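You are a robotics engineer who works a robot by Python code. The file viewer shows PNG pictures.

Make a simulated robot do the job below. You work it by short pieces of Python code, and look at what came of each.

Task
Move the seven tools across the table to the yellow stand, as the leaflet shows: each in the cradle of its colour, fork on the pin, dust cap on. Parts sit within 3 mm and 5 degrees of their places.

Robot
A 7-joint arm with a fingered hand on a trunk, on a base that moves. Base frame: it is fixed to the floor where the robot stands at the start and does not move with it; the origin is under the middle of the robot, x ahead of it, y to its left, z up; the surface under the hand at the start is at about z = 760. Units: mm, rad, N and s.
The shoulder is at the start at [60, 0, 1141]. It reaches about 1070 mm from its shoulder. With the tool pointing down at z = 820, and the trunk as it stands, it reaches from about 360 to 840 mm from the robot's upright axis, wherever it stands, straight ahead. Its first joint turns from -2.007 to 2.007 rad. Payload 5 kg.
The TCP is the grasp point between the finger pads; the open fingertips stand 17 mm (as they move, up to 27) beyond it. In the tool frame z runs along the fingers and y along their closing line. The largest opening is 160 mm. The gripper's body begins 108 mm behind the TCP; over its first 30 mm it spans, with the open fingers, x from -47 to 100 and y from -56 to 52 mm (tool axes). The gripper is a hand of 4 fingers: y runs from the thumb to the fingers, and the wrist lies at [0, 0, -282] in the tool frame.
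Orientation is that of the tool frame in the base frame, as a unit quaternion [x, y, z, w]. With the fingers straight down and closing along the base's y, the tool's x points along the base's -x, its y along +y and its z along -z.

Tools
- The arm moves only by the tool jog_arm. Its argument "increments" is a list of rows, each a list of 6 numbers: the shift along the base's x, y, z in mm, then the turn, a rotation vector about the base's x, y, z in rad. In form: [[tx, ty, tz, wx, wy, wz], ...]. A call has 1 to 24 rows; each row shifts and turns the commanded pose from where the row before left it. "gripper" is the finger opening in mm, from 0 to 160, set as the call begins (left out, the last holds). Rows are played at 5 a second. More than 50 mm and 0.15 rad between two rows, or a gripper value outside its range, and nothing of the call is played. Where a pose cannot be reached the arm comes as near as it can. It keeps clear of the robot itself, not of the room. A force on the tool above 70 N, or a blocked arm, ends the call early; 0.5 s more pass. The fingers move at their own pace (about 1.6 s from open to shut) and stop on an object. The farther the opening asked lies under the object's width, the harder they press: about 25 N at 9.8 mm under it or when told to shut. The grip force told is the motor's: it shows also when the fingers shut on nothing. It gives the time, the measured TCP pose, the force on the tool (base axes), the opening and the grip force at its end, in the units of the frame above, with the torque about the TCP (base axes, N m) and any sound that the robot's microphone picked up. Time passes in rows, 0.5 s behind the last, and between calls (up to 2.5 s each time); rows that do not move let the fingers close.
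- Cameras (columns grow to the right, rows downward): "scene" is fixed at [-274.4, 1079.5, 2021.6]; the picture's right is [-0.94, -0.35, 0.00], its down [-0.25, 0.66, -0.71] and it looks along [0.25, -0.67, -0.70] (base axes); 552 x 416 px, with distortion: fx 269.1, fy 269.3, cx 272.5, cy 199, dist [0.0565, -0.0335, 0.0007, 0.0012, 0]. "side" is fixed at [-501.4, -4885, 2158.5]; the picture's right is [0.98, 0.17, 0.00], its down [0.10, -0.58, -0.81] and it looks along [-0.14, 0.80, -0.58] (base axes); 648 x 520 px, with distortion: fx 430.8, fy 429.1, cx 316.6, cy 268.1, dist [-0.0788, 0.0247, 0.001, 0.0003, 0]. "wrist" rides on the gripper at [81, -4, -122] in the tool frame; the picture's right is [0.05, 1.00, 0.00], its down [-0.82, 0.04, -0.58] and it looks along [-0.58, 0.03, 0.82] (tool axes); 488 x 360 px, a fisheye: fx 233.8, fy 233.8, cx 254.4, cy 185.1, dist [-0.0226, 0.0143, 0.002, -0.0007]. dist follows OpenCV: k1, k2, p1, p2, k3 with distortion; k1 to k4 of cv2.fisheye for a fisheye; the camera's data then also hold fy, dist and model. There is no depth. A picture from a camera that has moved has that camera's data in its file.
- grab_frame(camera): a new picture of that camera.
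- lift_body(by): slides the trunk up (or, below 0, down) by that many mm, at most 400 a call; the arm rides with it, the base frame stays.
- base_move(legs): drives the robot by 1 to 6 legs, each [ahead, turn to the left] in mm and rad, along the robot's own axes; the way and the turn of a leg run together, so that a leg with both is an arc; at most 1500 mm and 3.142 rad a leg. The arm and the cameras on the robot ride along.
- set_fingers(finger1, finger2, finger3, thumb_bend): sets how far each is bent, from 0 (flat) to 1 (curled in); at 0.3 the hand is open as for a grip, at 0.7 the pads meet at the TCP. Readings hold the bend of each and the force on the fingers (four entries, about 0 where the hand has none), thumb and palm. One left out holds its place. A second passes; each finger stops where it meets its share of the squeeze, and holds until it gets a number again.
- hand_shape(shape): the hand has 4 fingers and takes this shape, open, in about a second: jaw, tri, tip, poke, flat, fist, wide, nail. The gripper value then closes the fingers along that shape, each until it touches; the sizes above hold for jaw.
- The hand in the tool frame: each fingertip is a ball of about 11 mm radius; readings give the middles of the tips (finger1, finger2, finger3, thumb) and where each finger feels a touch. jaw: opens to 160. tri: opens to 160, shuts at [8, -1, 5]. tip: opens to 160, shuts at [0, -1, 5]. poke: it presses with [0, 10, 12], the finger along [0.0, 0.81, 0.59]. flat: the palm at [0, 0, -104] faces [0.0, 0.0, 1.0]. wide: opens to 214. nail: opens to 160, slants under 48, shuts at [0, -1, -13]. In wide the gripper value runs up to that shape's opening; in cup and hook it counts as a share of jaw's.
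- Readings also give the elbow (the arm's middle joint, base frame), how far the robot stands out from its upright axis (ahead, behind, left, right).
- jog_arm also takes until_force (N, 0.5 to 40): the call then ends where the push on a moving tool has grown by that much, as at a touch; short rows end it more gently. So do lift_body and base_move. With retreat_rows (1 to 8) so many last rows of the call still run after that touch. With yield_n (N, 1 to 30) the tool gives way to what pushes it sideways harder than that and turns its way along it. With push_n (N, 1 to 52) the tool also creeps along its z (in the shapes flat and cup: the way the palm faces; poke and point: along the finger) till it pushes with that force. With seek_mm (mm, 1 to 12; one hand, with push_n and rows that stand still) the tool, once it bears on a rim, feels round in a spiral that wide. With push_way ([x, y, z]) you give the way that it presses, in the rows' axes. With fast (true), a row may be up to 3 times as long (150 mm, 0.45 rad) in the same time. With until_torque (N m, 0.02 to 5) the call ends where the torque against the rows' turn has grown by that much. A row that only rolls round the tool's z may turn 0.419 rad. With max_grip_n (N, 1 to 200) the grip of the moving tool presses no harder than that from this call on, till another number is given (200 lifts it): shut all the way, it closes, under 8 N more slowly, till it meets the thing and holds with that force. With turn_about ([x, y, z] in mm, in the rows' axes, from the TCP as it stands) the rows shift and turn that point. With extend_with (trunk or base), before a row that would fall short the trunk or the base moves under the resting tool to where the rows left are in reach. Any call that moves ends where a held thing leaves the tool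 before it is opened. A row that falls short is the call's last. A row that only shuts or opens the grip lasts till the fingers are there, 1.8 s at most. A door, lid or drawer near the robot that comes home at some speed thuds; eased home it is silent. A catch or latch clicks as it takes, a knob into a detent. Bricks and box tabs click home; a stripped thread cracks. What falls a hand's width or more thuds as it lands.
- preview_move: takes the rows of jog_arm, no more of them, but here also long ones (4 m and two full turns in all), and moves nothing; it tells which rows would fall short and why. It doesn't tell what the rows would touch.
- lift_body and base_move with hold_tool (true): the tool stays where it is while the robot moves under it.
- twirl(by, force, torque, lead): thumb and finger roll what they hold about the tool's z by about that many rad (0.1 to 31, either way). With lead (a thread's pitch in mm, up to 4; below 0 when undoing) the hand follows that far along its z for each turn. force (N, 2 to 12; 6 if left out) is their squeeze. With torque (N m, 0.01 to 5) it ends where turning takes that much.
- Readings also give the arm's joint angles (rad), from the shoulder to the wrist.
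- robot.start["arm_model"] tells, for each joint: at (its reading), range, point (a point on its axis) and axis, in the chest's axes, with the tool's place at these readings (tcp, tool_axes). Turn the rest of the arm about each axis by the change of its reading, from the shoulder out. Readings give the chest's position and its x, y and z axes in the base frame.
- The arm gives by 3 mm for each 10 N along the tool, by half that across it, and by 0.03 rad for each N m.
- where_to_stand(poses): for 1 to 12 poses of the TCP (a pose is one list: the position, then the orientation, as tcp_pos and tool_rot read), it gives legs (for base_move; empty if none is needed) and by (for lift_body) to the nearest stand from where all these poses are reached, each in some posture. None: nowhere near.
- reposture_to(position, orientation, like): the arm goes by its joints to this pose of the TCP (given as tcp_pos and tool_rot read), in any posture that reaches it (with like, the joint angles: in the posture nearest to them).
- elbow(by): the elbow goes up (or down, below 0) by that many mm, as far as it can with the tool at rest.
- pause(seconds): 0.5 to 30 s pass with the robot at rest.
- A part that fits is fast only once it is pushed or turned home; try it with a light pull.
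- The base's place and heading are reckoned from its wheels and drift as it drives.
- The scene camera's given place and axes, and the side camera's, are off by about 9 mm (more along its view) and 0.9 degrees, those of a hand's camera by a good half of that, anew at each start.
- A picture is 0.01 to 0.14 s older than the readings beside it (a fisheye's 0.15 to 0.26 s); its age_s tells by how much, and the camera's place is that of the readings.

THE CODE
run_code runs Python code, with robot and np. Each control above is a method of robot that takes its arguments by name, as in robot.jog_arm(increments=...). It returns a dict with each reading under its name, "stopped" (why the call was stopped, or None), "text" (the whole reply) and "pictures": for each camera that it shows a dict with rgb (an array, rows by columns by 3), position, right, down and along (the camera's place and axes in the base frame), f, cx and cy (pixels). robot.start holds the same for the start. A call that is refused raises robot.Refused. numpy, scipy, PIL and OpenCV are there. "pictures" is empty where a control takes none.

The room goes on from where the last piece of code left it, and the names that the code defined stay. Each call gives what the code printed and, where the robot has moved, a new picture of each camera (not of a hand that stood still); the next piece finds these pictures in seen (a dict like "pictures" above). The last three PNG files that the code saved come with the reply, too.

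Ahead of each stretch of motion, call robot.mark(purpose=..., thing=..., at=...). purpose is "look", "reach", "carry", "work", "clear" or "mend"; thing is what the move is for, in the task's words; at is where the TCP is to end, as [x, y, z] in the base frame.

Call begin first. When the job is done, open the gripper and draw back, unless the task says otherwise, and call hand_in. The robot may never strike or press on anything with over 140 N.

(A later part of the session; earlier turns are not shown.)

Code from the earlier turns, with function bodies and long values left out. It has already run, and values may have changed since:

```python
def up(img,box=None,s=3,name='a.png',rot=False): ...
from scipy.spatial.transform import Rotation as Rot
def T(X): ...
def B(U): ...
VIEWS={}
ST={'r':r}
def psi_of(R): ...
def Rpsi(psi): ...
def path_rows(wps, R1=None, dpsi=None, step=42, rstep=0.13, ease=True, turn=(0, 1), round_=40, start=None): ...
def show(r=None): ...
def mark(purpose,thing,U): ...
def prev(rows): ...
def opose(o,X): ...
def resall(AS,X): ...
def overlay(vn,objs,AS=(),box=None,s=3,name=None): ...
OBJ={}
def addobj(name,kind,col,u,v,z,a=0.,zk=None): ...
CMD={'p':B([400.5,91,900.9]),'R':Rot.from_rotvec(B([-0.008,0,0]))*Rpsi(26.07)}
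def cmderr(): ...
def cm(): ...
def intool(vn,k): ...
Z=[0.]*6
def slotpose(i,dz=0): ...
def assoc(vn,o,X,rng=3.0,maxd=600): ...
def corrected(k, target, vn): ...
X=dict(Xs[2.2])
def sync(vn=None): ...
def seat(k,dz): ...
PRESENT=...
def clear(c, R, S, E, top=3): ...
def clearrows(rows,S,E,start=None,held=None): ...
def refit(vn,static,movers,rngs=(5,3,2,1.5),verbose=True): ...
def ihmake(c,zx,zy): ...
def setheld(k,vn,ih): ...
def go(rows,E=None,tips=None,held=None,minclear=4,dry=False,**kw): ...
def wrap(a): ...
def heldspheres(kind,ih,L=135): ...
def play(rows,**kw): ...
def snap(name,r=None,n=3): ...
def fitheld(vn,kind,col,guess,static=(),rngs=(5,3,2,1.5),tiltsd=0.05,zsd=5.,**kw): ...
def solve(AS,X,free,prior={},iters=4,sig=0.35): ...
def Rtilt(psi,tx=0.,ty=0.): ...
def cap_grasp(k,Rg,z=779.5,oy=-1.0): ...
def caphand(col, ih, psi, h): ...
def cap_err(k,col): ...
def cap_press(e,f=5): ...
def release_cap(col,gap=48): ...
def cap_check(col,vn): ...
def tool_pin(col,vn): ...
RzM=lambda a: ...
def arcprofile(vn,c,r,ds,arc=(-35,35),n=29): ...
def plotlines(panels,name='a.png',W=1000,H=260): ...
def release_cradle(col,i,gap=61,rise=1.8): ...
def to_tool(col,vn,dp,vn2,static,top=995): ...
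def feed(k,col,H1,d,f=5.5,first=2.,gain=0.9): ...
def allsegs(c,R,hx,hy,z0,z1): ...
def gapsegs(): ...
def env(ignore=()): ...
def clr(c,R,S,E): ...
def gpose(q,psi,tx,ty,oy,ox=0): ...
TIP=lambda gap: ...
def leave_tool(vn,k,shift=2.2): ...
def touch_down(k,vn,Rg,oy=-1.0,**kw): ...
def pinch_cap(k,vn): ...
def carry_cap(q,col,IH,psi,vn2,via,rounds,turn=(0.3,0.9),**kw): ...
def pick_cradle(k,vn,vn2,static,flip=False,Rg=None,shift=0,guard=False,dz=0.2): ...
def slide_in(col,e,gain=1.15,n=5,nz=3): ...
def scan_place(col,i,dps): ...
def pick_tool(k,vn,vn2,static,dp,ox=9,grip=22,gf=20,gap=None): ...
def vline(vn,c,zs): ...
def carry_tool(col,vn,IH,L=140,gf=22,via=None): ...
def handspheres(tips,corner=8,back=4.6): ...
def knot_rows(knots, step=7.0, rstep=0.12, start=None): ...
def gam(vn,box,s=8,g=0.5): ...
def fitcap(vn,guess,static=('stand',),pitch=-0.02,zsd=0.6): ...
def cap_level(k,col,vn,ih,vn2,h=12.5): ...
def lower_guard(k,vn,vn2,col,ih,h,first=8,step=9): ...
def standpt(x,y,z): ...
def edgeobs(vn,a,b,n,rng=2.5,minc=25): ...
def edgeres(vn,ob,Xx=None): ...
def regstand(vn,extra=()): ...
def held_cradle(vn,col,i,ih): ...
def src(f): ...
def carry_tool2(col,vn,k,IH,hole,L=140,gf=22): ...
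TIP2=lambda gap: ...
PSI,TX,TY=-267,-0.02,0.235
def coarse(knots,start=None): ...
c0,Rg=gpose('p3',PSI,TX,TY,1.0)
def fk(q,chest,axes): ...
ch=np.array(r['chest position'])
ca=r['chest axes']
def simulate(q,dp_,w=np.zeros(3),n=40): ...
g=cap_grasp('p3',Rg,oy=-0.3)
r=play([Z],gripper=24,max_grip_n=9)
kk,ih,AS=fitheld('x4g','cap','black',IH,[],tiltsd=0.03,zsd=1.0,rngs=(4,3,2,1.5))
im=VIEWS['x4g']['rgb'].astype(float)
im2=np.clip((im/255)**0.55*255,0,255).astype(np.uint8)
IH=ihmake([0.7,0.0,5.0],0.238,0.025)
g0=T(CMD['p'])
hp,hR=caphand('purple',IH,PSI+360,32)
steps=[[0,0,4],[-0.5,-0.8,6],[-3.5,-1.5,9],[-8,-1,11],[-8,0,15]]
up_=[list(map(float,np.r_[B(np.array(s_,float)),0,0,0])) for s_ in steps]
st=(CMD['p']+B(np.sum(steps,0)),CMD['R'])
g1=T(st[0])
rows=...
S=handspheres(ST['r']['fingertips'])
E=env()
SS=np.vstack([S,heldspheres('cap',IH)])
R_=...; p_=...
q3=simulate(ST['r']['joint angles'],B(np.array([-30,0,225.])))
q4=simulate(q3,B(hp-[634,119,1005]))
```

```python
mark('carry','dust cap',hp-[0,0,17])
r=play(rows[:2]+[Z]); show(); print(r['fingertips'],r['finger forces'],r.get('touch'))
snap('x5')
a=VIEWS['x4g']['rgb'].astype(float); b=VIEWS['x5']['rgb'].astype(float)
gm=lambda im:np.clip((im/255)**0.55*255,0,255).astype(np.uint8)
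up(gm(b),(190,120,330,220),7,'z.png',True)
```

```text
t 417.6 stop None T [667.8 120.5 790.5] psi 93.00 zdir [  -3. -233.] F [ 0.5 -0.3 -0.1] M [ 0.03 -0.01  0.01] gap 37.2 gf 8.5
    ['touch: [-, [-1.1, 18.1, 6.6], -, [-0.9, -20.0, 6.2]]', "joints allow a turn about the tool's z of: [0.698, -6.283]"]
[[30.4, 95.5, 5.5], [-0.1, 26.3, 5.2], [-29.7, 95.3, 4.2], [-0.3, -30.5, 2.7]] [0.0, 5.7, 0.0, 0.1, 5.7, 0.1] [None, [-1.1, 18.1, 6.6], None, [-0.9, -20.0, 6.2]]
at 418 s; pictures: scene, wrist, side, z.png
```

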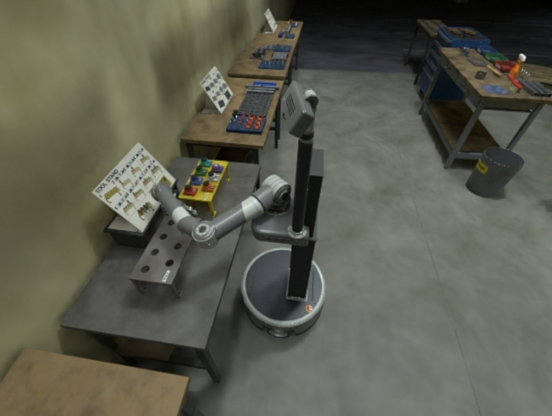

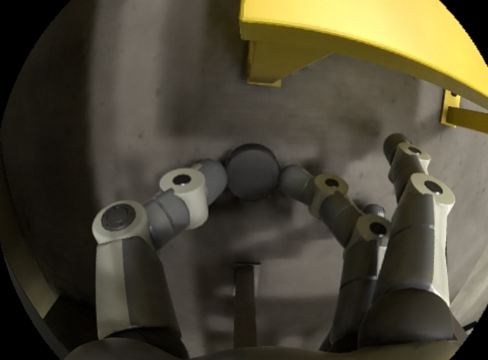

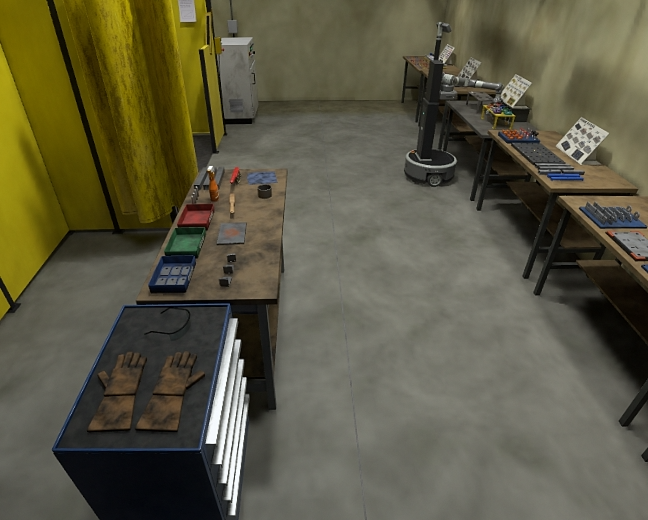

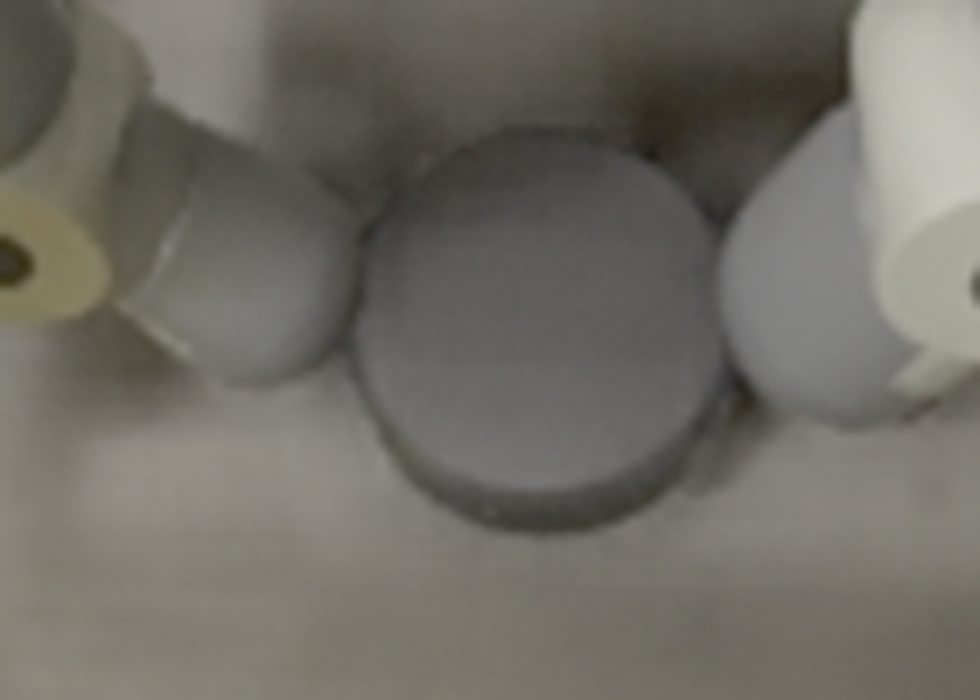

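```python
print(ST['r']['text'])
f=robot.grab_frame(camera='wrist'); print(f['text'])
from PIL import Image
Image.fromarray(gm(f['pictures']['wrist']['rgb'].astype(float))).resize((976,720),Image.BICUBIC).save('a.png')
```

```text
t: 417.6
tcp_pos: [630.4, 251.2, 790.5]
tool_rot: [0.785, -0.609, 0.088, 0.078]
force: [0.6, -0.2, -0.1]
ft_torque: [0.03, 0.0, 0.01]
finger_gap: 37.2
grip_force: 8.5
shape: tip
bend: [0.26, 0.63, 0.26, 0.61]
finger forces: [0.0, 5.7, 0.0, 0.1, 5.7, 0.1]
fingertips: [[30.4, 95.5, 5.5], [-0.1, 26.3, 5.2], [-29.7, 95.3, 4.2], [-0.3, -30.5, 2.7]]
touch: [-, [-1.1, 18.1, 6.6], -, [-0.9, -20.0, 6.2]]
joint angles: [-0.846, 1.768, -1.595, 1.599, 1.051, 1.742, 1.845]
elbow: [256.2, 475.5, 1061.6]
joints allow a turn about the tool's z of: [0.698, -6.283]
trunk travel left (down, up): [-745.0, 245.0]
robot x, y, heading: [-14.6, 152.4, 0.225]
stands out: [737.0, 302.0, 345.0, 345.0]
chest position: [-17.3, 149.9, 1135.4]
chest axes: [[0.9744, 0.2247, -0.0002], [-0.2247, 0.9744, -0.0002], [0.0001, 0.0002, 1.0]]
taken
at 418 s; pictures: a.png
```

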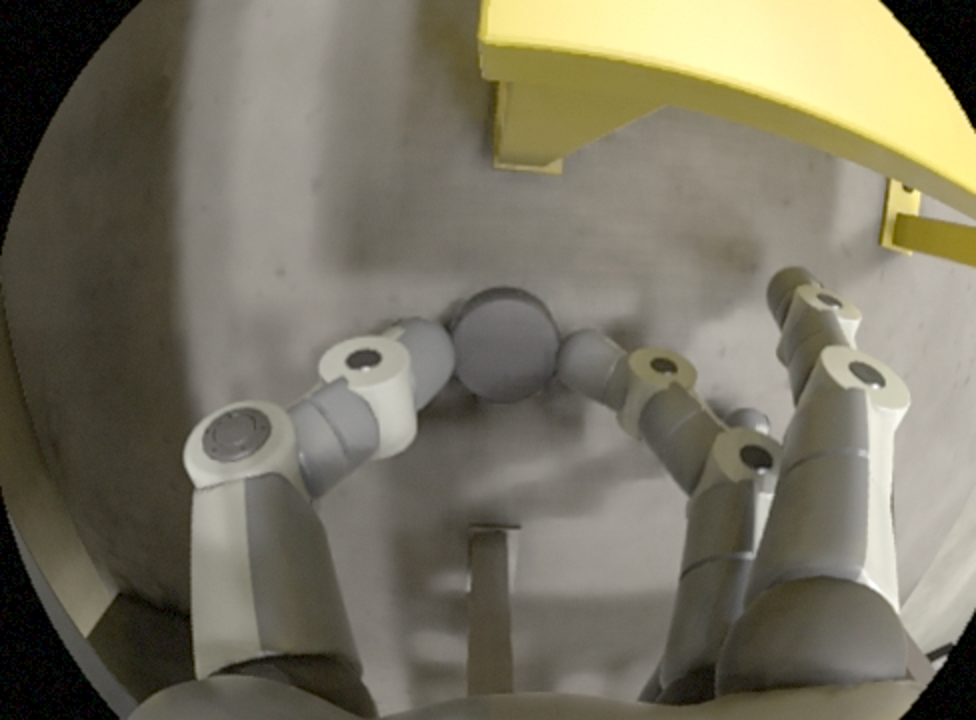

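```python
rest=rows[2:]
print(clearrows(rest,handspheres(ST['r']['fingertips']),env(),start=(CMD['p']+B(np.array([2.8,-0.8,1.2])),CMD['R']),held=heldspheres('cap',IH)))
r=play(rest); show(); cmderr(); print(r['fingertips'],r['finger forces'],r.get('touch'),r['bend'])
snap('x6'); k,ih,AS=fitheld('x6','cap','black',IH,['stand'],tiltsd=0.02,zsd=0.7,rngs=(3,2,1.5,1.5)); print(cap_err(k,'purple'))
overlay('x6',[OBJ[k],OBJ['st_purple'],OBJ['s_purple']],AS,box=(190,95,325,235),s=7,name='z.png')
```

```text
(8.3, 'rim', 'thumb', 0)
t 421.4 stop None T [ 530.6 -228.3  973.1] psi 93.24 zdir [ -15. -226.] F [-0.3 -0.8 -0.1] M [ 0.02 -0.01  0.  ] gap 36.7 gf 8.8
    ['mean force: [0.0, 0.41, -0.9]', 'touch: [-, [-1.7, 18.1, 7.3], -, [-0.9, -19.2, 6.2]]', "joints allow a turn about the tool's z of: [2.618, -5.411]"]
   meas-cmd [-0.67  0.14  0.17] [7.  3.3 0.5]
[[30.4, 95.5, 5.5], [-0.1, 26.3, 5.2], [-29.7, 95.3, 4.2], [-0.3, -29.1, 3.0]] [0.0, 5.4, 0.0, 0.0, 5.3, 0.1] [None, [-1.7, 18.1, 7.3], None, [-0.9, -19.2, 6.2]] [0.26, 0.63, 0.26, 0.61]
  view corr [-0.59, 0.51, -1.52] [2.8, 1.7, 0.5] n 107 mad 0.15
  held [531.12, -230.39, 968.47, -86.73] tilt 22.3 8.7 sd [ 0.12  0.17  0.46 13.64 15.33] n 42 mad 0.14 in tool [ 1.17 -0.91  4.19] [246.6  21.4] yaw -0.36
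[-0.28  0.18 18.24]
at 421 s; pictures: scene, wrist, side, z.png
```

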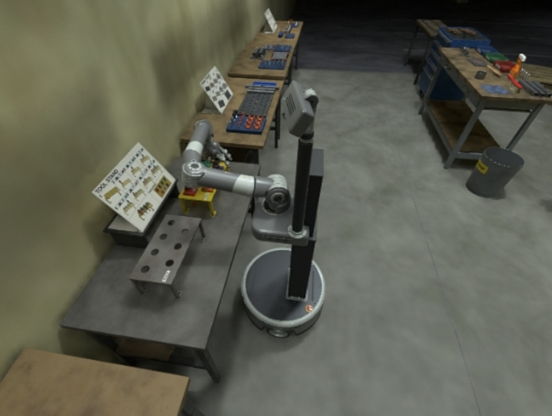

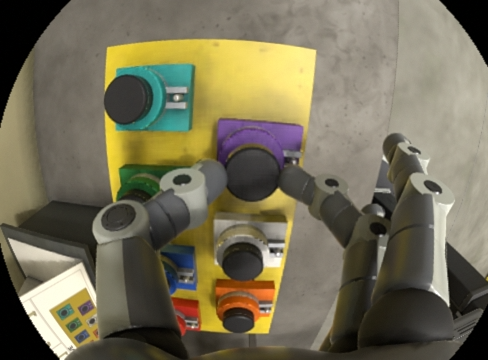

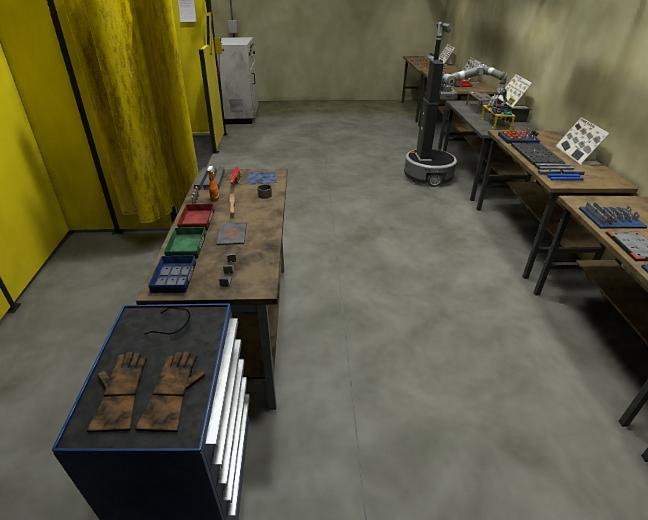

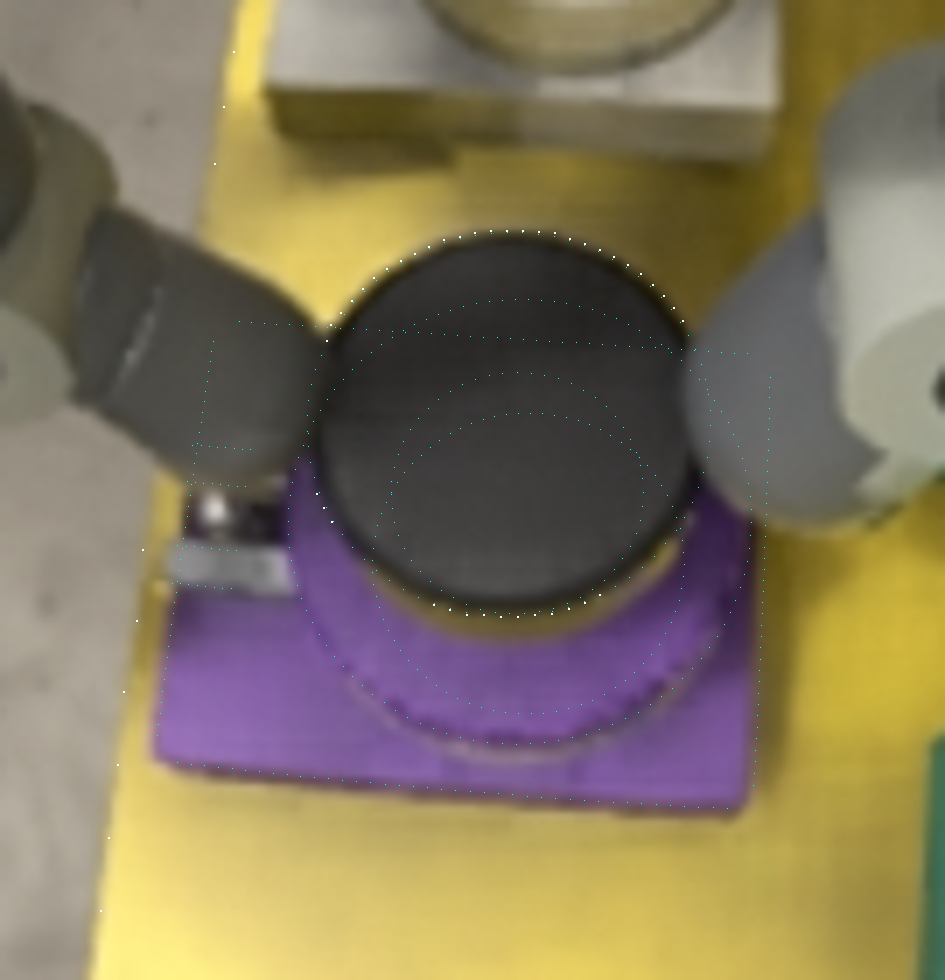

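```python
def cap_level2(k,col,vn,ih,vn2,h=12.5,pitch=0.24):
    setheld(k,vn,ih); sync(vn); c,R=opose(OBJ[k],X)
    tp,tR=corrected(k,(seat('st_'+col,14+h)[0],np.eye(3)),vn)
    r=play(path_rows([tp],tR,start=cm(),step=3,rstep=0.04,ease=False)+[Z,Z]); show()
    snap(vn2); k2,ih2,AS=fitheld(vn2,'cap','black',ih,['stand'],tiltsd=0.02,zsd=0.7,rngs=(2,1.5,1.5))
    e=cap_err(k2,col); print('  error',e,'axis',np.round(opose(OBJ[k2],X)[1][:2,2]*1000))
    overlay(vn2,[OBJ[k2],OBJ['st_'+col],OBJ['s_'+col]],AS,box=(190,95,325,235),s=7,name='z.png'); return k2,ih2,e
k,ih,e=cap_level2(k,'purple','x6',ihmake([1.0,-0.8,4.5],0.243,0.022),'x7')
# the collar itself in this very picture
Y0={q:X['st_purple.'+q] for q in 'uv'}
A_=assoc('x7',OBJ['st_purple'],X,2.0); print([ (a['lev'],len(a['w']),round(float(np.median(x)),2)) for a,x in zip(A_,resall(A_,X))])
```

```text
t 422.3 stop None T [ 532.4 -228.2  968.1] psi 93.11 zdir [  -4. -244.] F [-0.6 -0.7  0.4] M [ 0.01 -0.01 -0.01] gap 36.7 gf 8.9
    ['mean force: [0.16, -0.29, -0.06]', 'touch: [-, [-0.7, 17.7, 7.1], -, [-1.2, -20.9, 6.4]]', "joints allow a turn about the tool's z of: [2.443, -5.585]"]
  view corr [-1.51, -0.67, 0.14] [-0.6, 1.2, -0.6] n 89 mad 0.13
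  held [532.64, -230.46, 964.07, -86.81] tilt 8.3 -2.1 sd [ 0.11  0.13  0.33 10.77 15.32] n 51 mad 0.17 in tool [ 1.21 -0.97  4.13] [251.9  20. ] yaw -0.33
  error [ 1.38 -0.08 13.84] axis [-2. -8.]
[(0, 12, -0.05)]
at 422 s; pictures: scene, wrist, side, z.png
```

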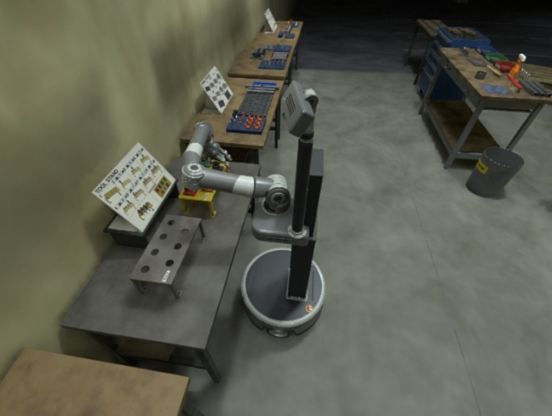

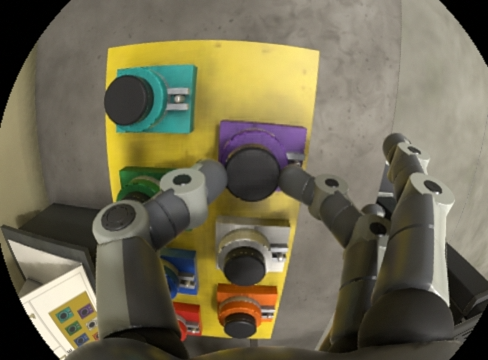

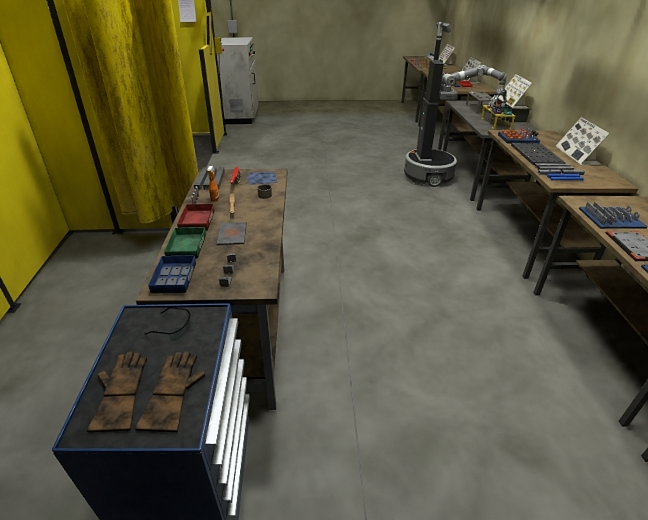

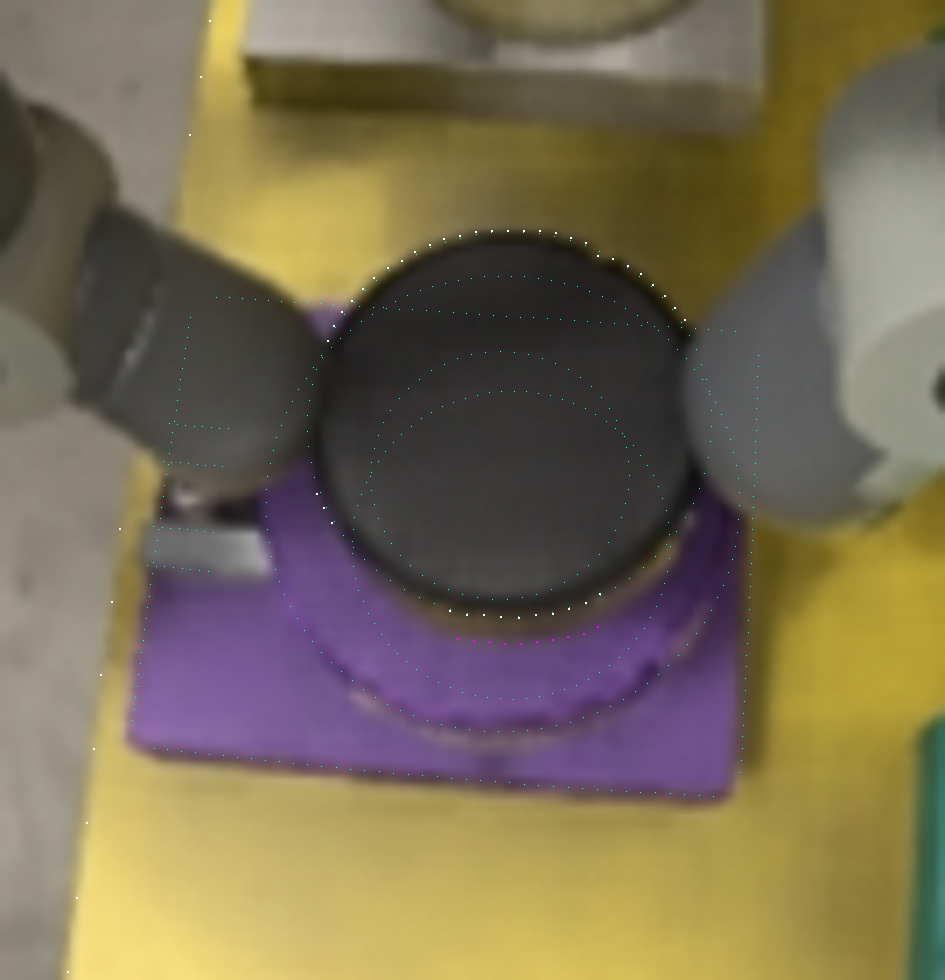

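```python
mark('work','dust cap',T(CMD['p'])-e*[1,1,1]+[0,0,1.5])
r=cap_press(e*[0.95,0.8,1]); print(r.get('touch')); print([l for l in r['text'].split('\n') if 'heard' in l])
snap('x8'); k8,ih8,AS=fitheld('x8','cap','black',ih,['stand'],tiltsd=0.03,zsd=1.0,rngs=(3,2,1.5,1.5)); print(cap_err(k8,'purple'))
overlay('x8',[OBJ[k8],OBJ['st_purple'],OBJ['s_purple']],AS,box=(190,95,325,235),s=7,name='z.png')
```

```text
t 424.5 stop stopped in row 9: the force on the tool changed by as much as was asked; the commanded pose now lies on the row's line, as far along as the tool got T [ 530.7 -228.8  955.6] psi 93.11 zdir [  -4. -244.] F [0.2 0.4 2.5] M [ 0.    0.01 -0.01] gap 37.4 gf 9.1
    ['touch: [-, [-1.0, 17.7, 5.9], -, [-1.2, -19.5, 5.3]]', "joints allow a turn about the tool's z of: [2.269, -5.585]", 'heard: snap', "stopped in row 9: the force on the tool changed by as much as was asked; the commanded pose now lies on the row's line, as far along as the tool got"]
[[30.4, 95.5, 5.5], [-0.1, 26.3, 5.2], [-29.7, 95.3, 4.2], [-0.3, -29.1, 3.0]] [0.0, 6.9, 0.0, 0.0, 6.8, 0.0]
[None, [-1.0, 17.7, 5.9], None, [-1.2, -19.5, 5.3]]
['heard: snap']
  view corr [-0.85, -0.1, -0.26] [0.1, 0.8, 0.8] n 86 mad 0.10
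  held [530.99, -230.27, 952.24, -86.83] tilt 14.9 -0.0 sd [ 0.15  0.15  0.4  12.49 20.93] n 45 mad 0.18 in tool [ 1.19 -0.55  3.45] [258.4  18.7] yaw -0.33
[-0.3   0.2   2.01]
at 425 s; pictures: scene, wrist, side, z.png
```

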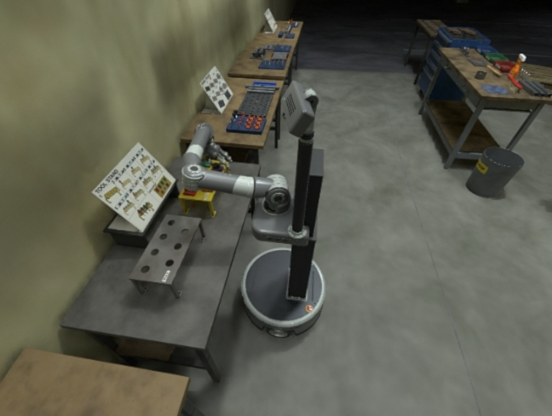

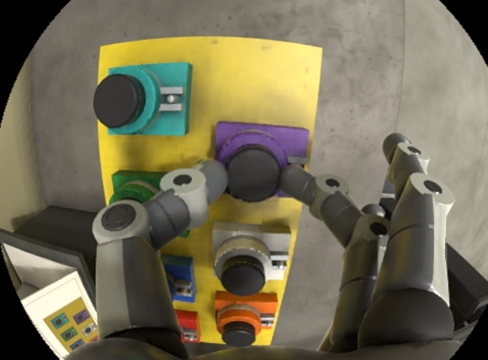

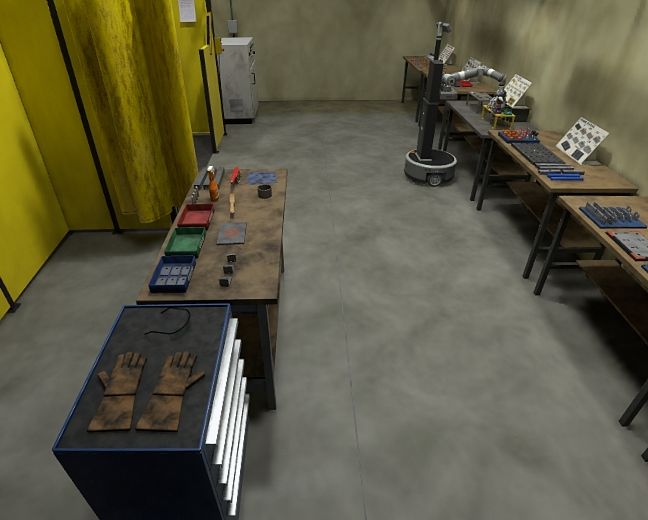

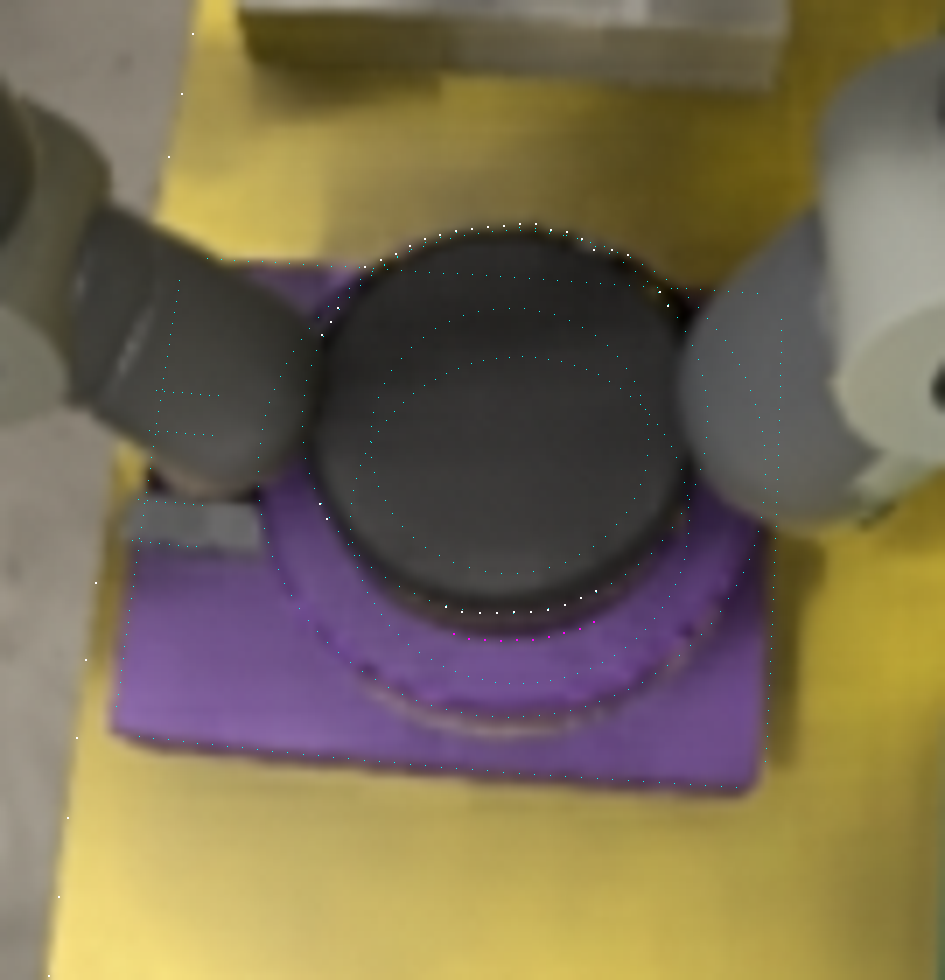

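```python
release_cap('purple',gap=52)
snap('x9'); cap_check('purple','x9')
sync('x9'); g=T(CMD['p'])
end=[548,-185,1095]
rows=path_rows([[g[0],g[1],1005],end],Rtilt(93,0,0.12),start=cm(),turn=(0.3,1),round_=[25],step=30)+[Z,Z]
print(len(rows),clearrows(rows[1:],handspheres([[30,96,5],[0,85,6],[-30,96,5],[0,-87,4]]),env(),start=(CMD['p']+rows[0][:3],CMD['R'])))
mark('clear','dust cap',end)
r=go(rows,gripper=150); print(r['fingertips'])
snap('x10')
Image.fromarray(VIEWS['x10']['rgb']).resize((1464,1080),Image.BICUBIC).save('a.png')
```

```text
t 426.0 stop None T [ 530.9 -227.6  954.7] psi 93.11 zdir [  -4. -244.] F [0.1 0.8 0.4] M [-0.01 -0.03  0.04] gap 50.7 gf 0.0
    ['mean force: [-0.11, -0.2, 1.16]', "joints allow a turn about the tool's z of: [2.269, -5.585]"]
None
  cap purple [ 530.94 -230.28  953.13] off the tool [-0.35 -0.02 16.9 ] n 69 mad 0.28
9 (19.9, 'st_green', 'thumb', 0)
plan 9 rows; every row is in reach ; clear (99,)
t 428.1 stop None T [ 549.  -186.6 1095.3] psi 93.32 zdir [   6. -119.] F [0.  0.5 0.9] M [-0.02 -0.02 -0.01] gap 148.7 gf 0.1
    ['mean force: [0.45, 0.37, 0.03]', "joints allow a turn about the tool's z of: [2.618, -5.061]"]
   meas-cmd [ 1.02 -1.6   0.3 ] [0.2 1.3 5.4]
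[[30.2, 126.1, -15.3], [0.5, 85.5, 5.9], [-29.8, 124.2, -15.2], [0.3, -87.6, 3.8]]
at 428 s; pictures: scene, wrist, side, a.png
```

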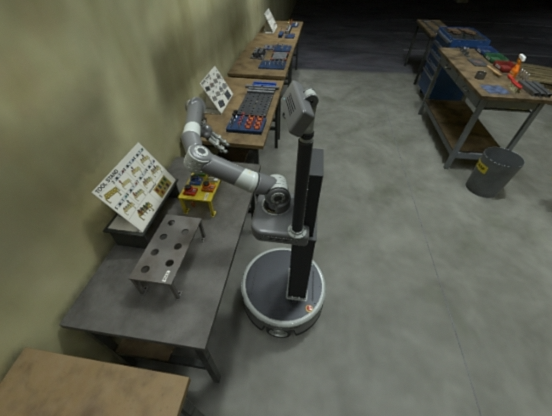

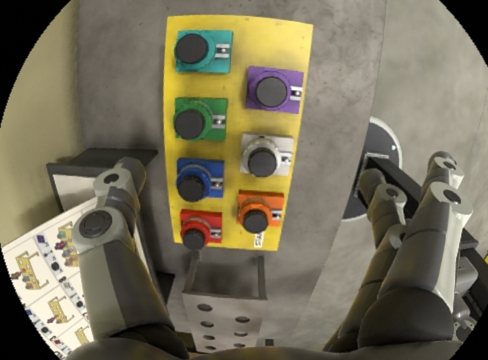

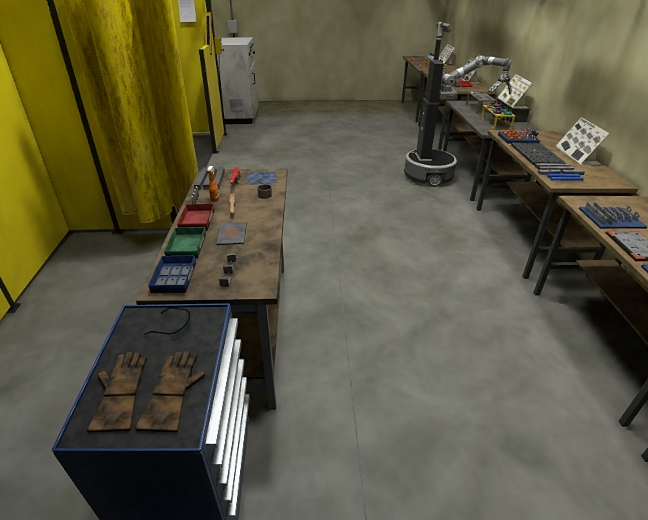

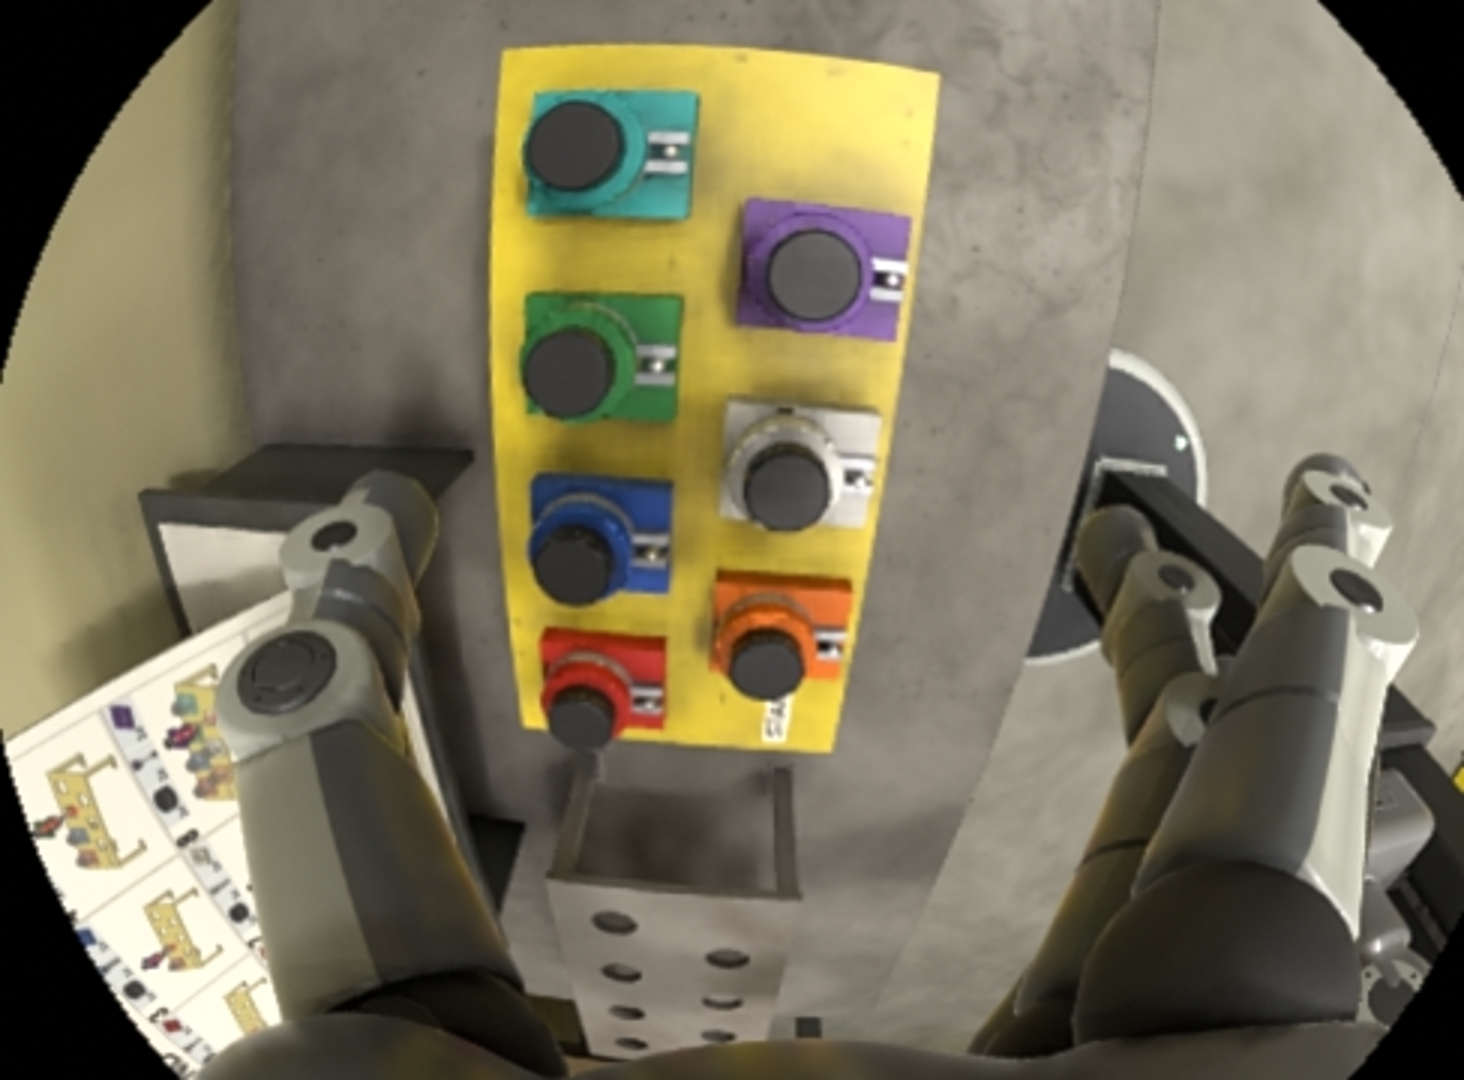

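```python
vn='x10'; refit(vn,['stand'],[],verbose=True)
cols=['red','blue','green','teal','orange','white','purple']
import copy
Xs=dict(X); objs=[]
for i,col in enumerate(cols):
    sp=slotpose(i); kc='s_'+col; o=OBJ[kc]
    for rg in(2,1.5):
        AS=assoc(vn,o,X,rg); sd,res=solve(AS,X,[kc+'.u',kc+'.v',kc+'.a'],{},2)
    c=opose(o,X)[0]
    kp='chk_'+col; cc=seat('st_'+col,16)[0]; oc=addobj(kp,'cap','black',*cc); oc['anypol']=True
    for rg in(2,1.5):
        AS=assoc(vn,oc,X,rg); sd2,res2=solve(AS,X,[kp+'.u',kp+'.v'],{},2)
    print(col,'cradle-slot',np.round((c-sp[0])[:2],1),'yaw %.1f'%np.degrees(np.arctan2(*(opose(o,X)[1]@sp[1].T)[[1,0],[0,0]])),'n',len(res),'| cap-slot',np.round((opose(oc,X)[0]-sp[0])[:2],1),'n',len(res2),'| fork yaw %.1f'%wrap(X['st_'+col+'.a']-X[kc+'.a']))
    objs+=[o,oc]
overlay(vn,objs,[],box=(155,10,325,260),s=5,name='a.png')
up(VIEWS[vn]['rgb'],(155,10,325,260),5,'b.png',True)
```

```text
view corr [-0.93, 0.2, 0.07] [1.3, 1.4, -0.2] n 151 mad 0.14
red cradle-slot [ 1.3 -0. ] yaw -0.9 n 104 | cap-slot [ 0.2 -1.5] n 52 | fork yaw 0.8
blue cradle-slot [ 0.4 -0.4] yaw -0.5 n 45 | cap-slot [-0.8 -0.9] n 55 | fork yaw 0.5
green cradle-slot [0.6 1. ] yaw 0.0 n 46 | cap-slot [0.2 0.8] n 32 | fork yaw -0.2
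teal cradle-slot [ 1.2 -0.1] yaw 0.0 n 80 | cap-slot [0.7 0.3] n 32 | fork yaw -0.0
orange cradle-slot [-0.1  0.1] yaw -0.7 n 134 | cap-slot [0.4 0.2] n 49 | fork yaw 0.1
white cradle-slot [ 0.3 -0.5] yaw 0.6 n 61 | cap-slot [ 0.3 -1.4] n 42 | fork yaw -0.3
purple cradle-slot [-1.4  0.5] yaw 1.7 n 43 | cap-slot [-0.4  0.2] n 47 | fork yaw -2.0
at 428 s; pictures: a.png, b.png
```

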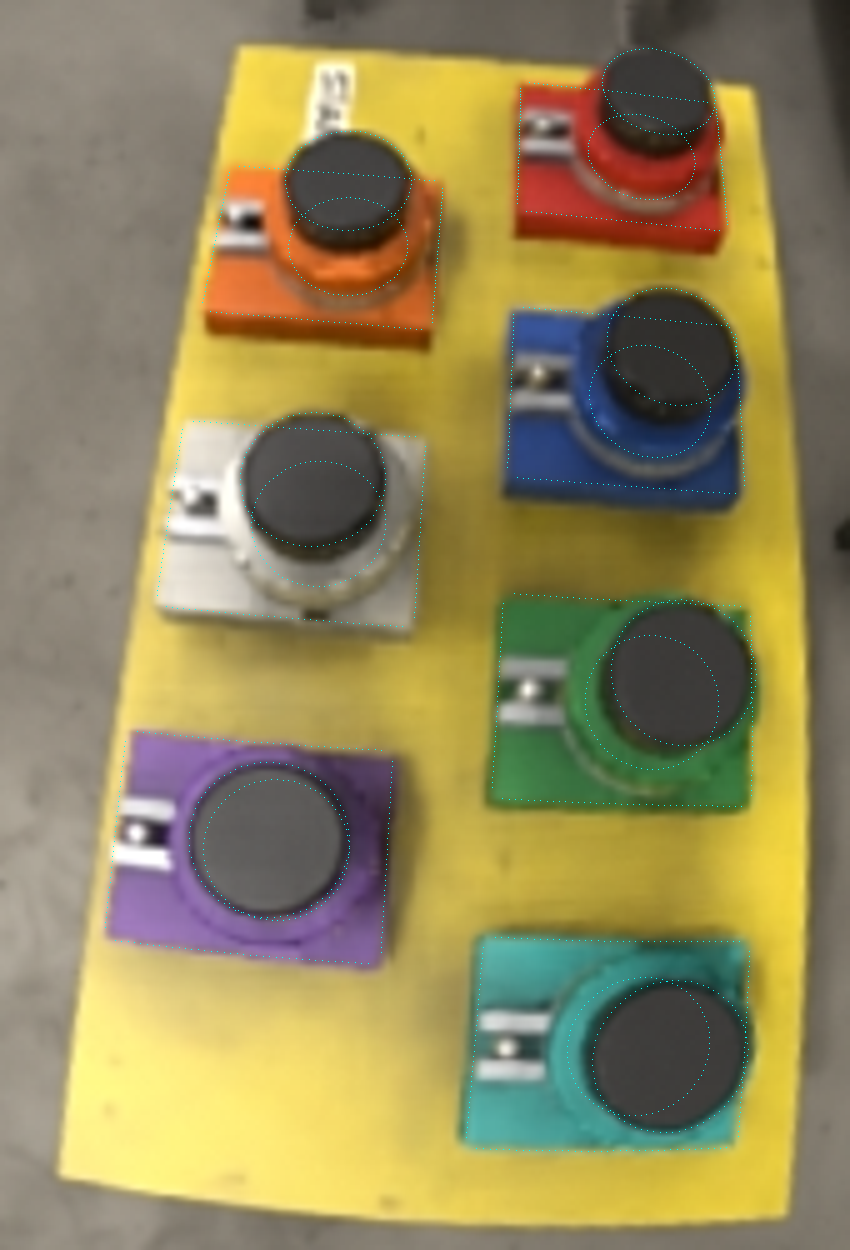

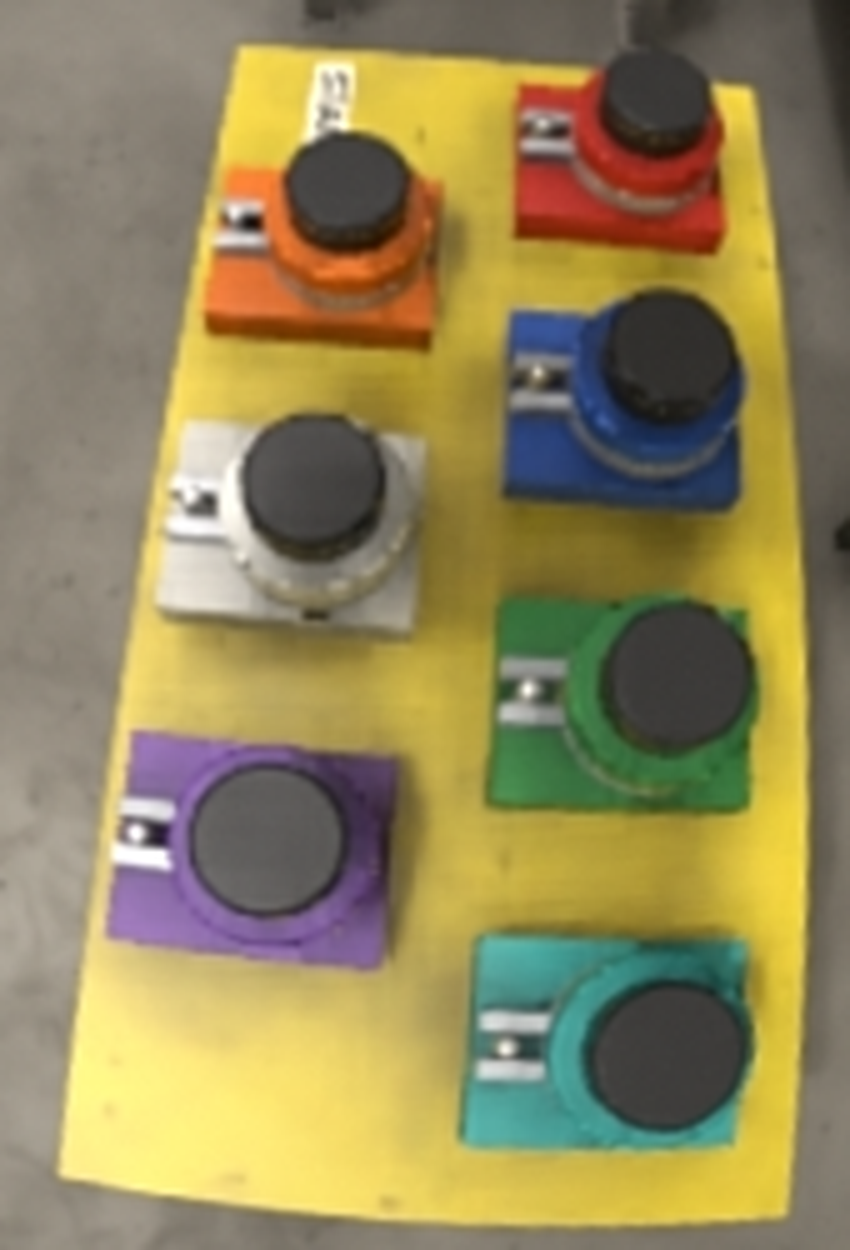

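Request:
hand_in()

```text
Handed in.
```

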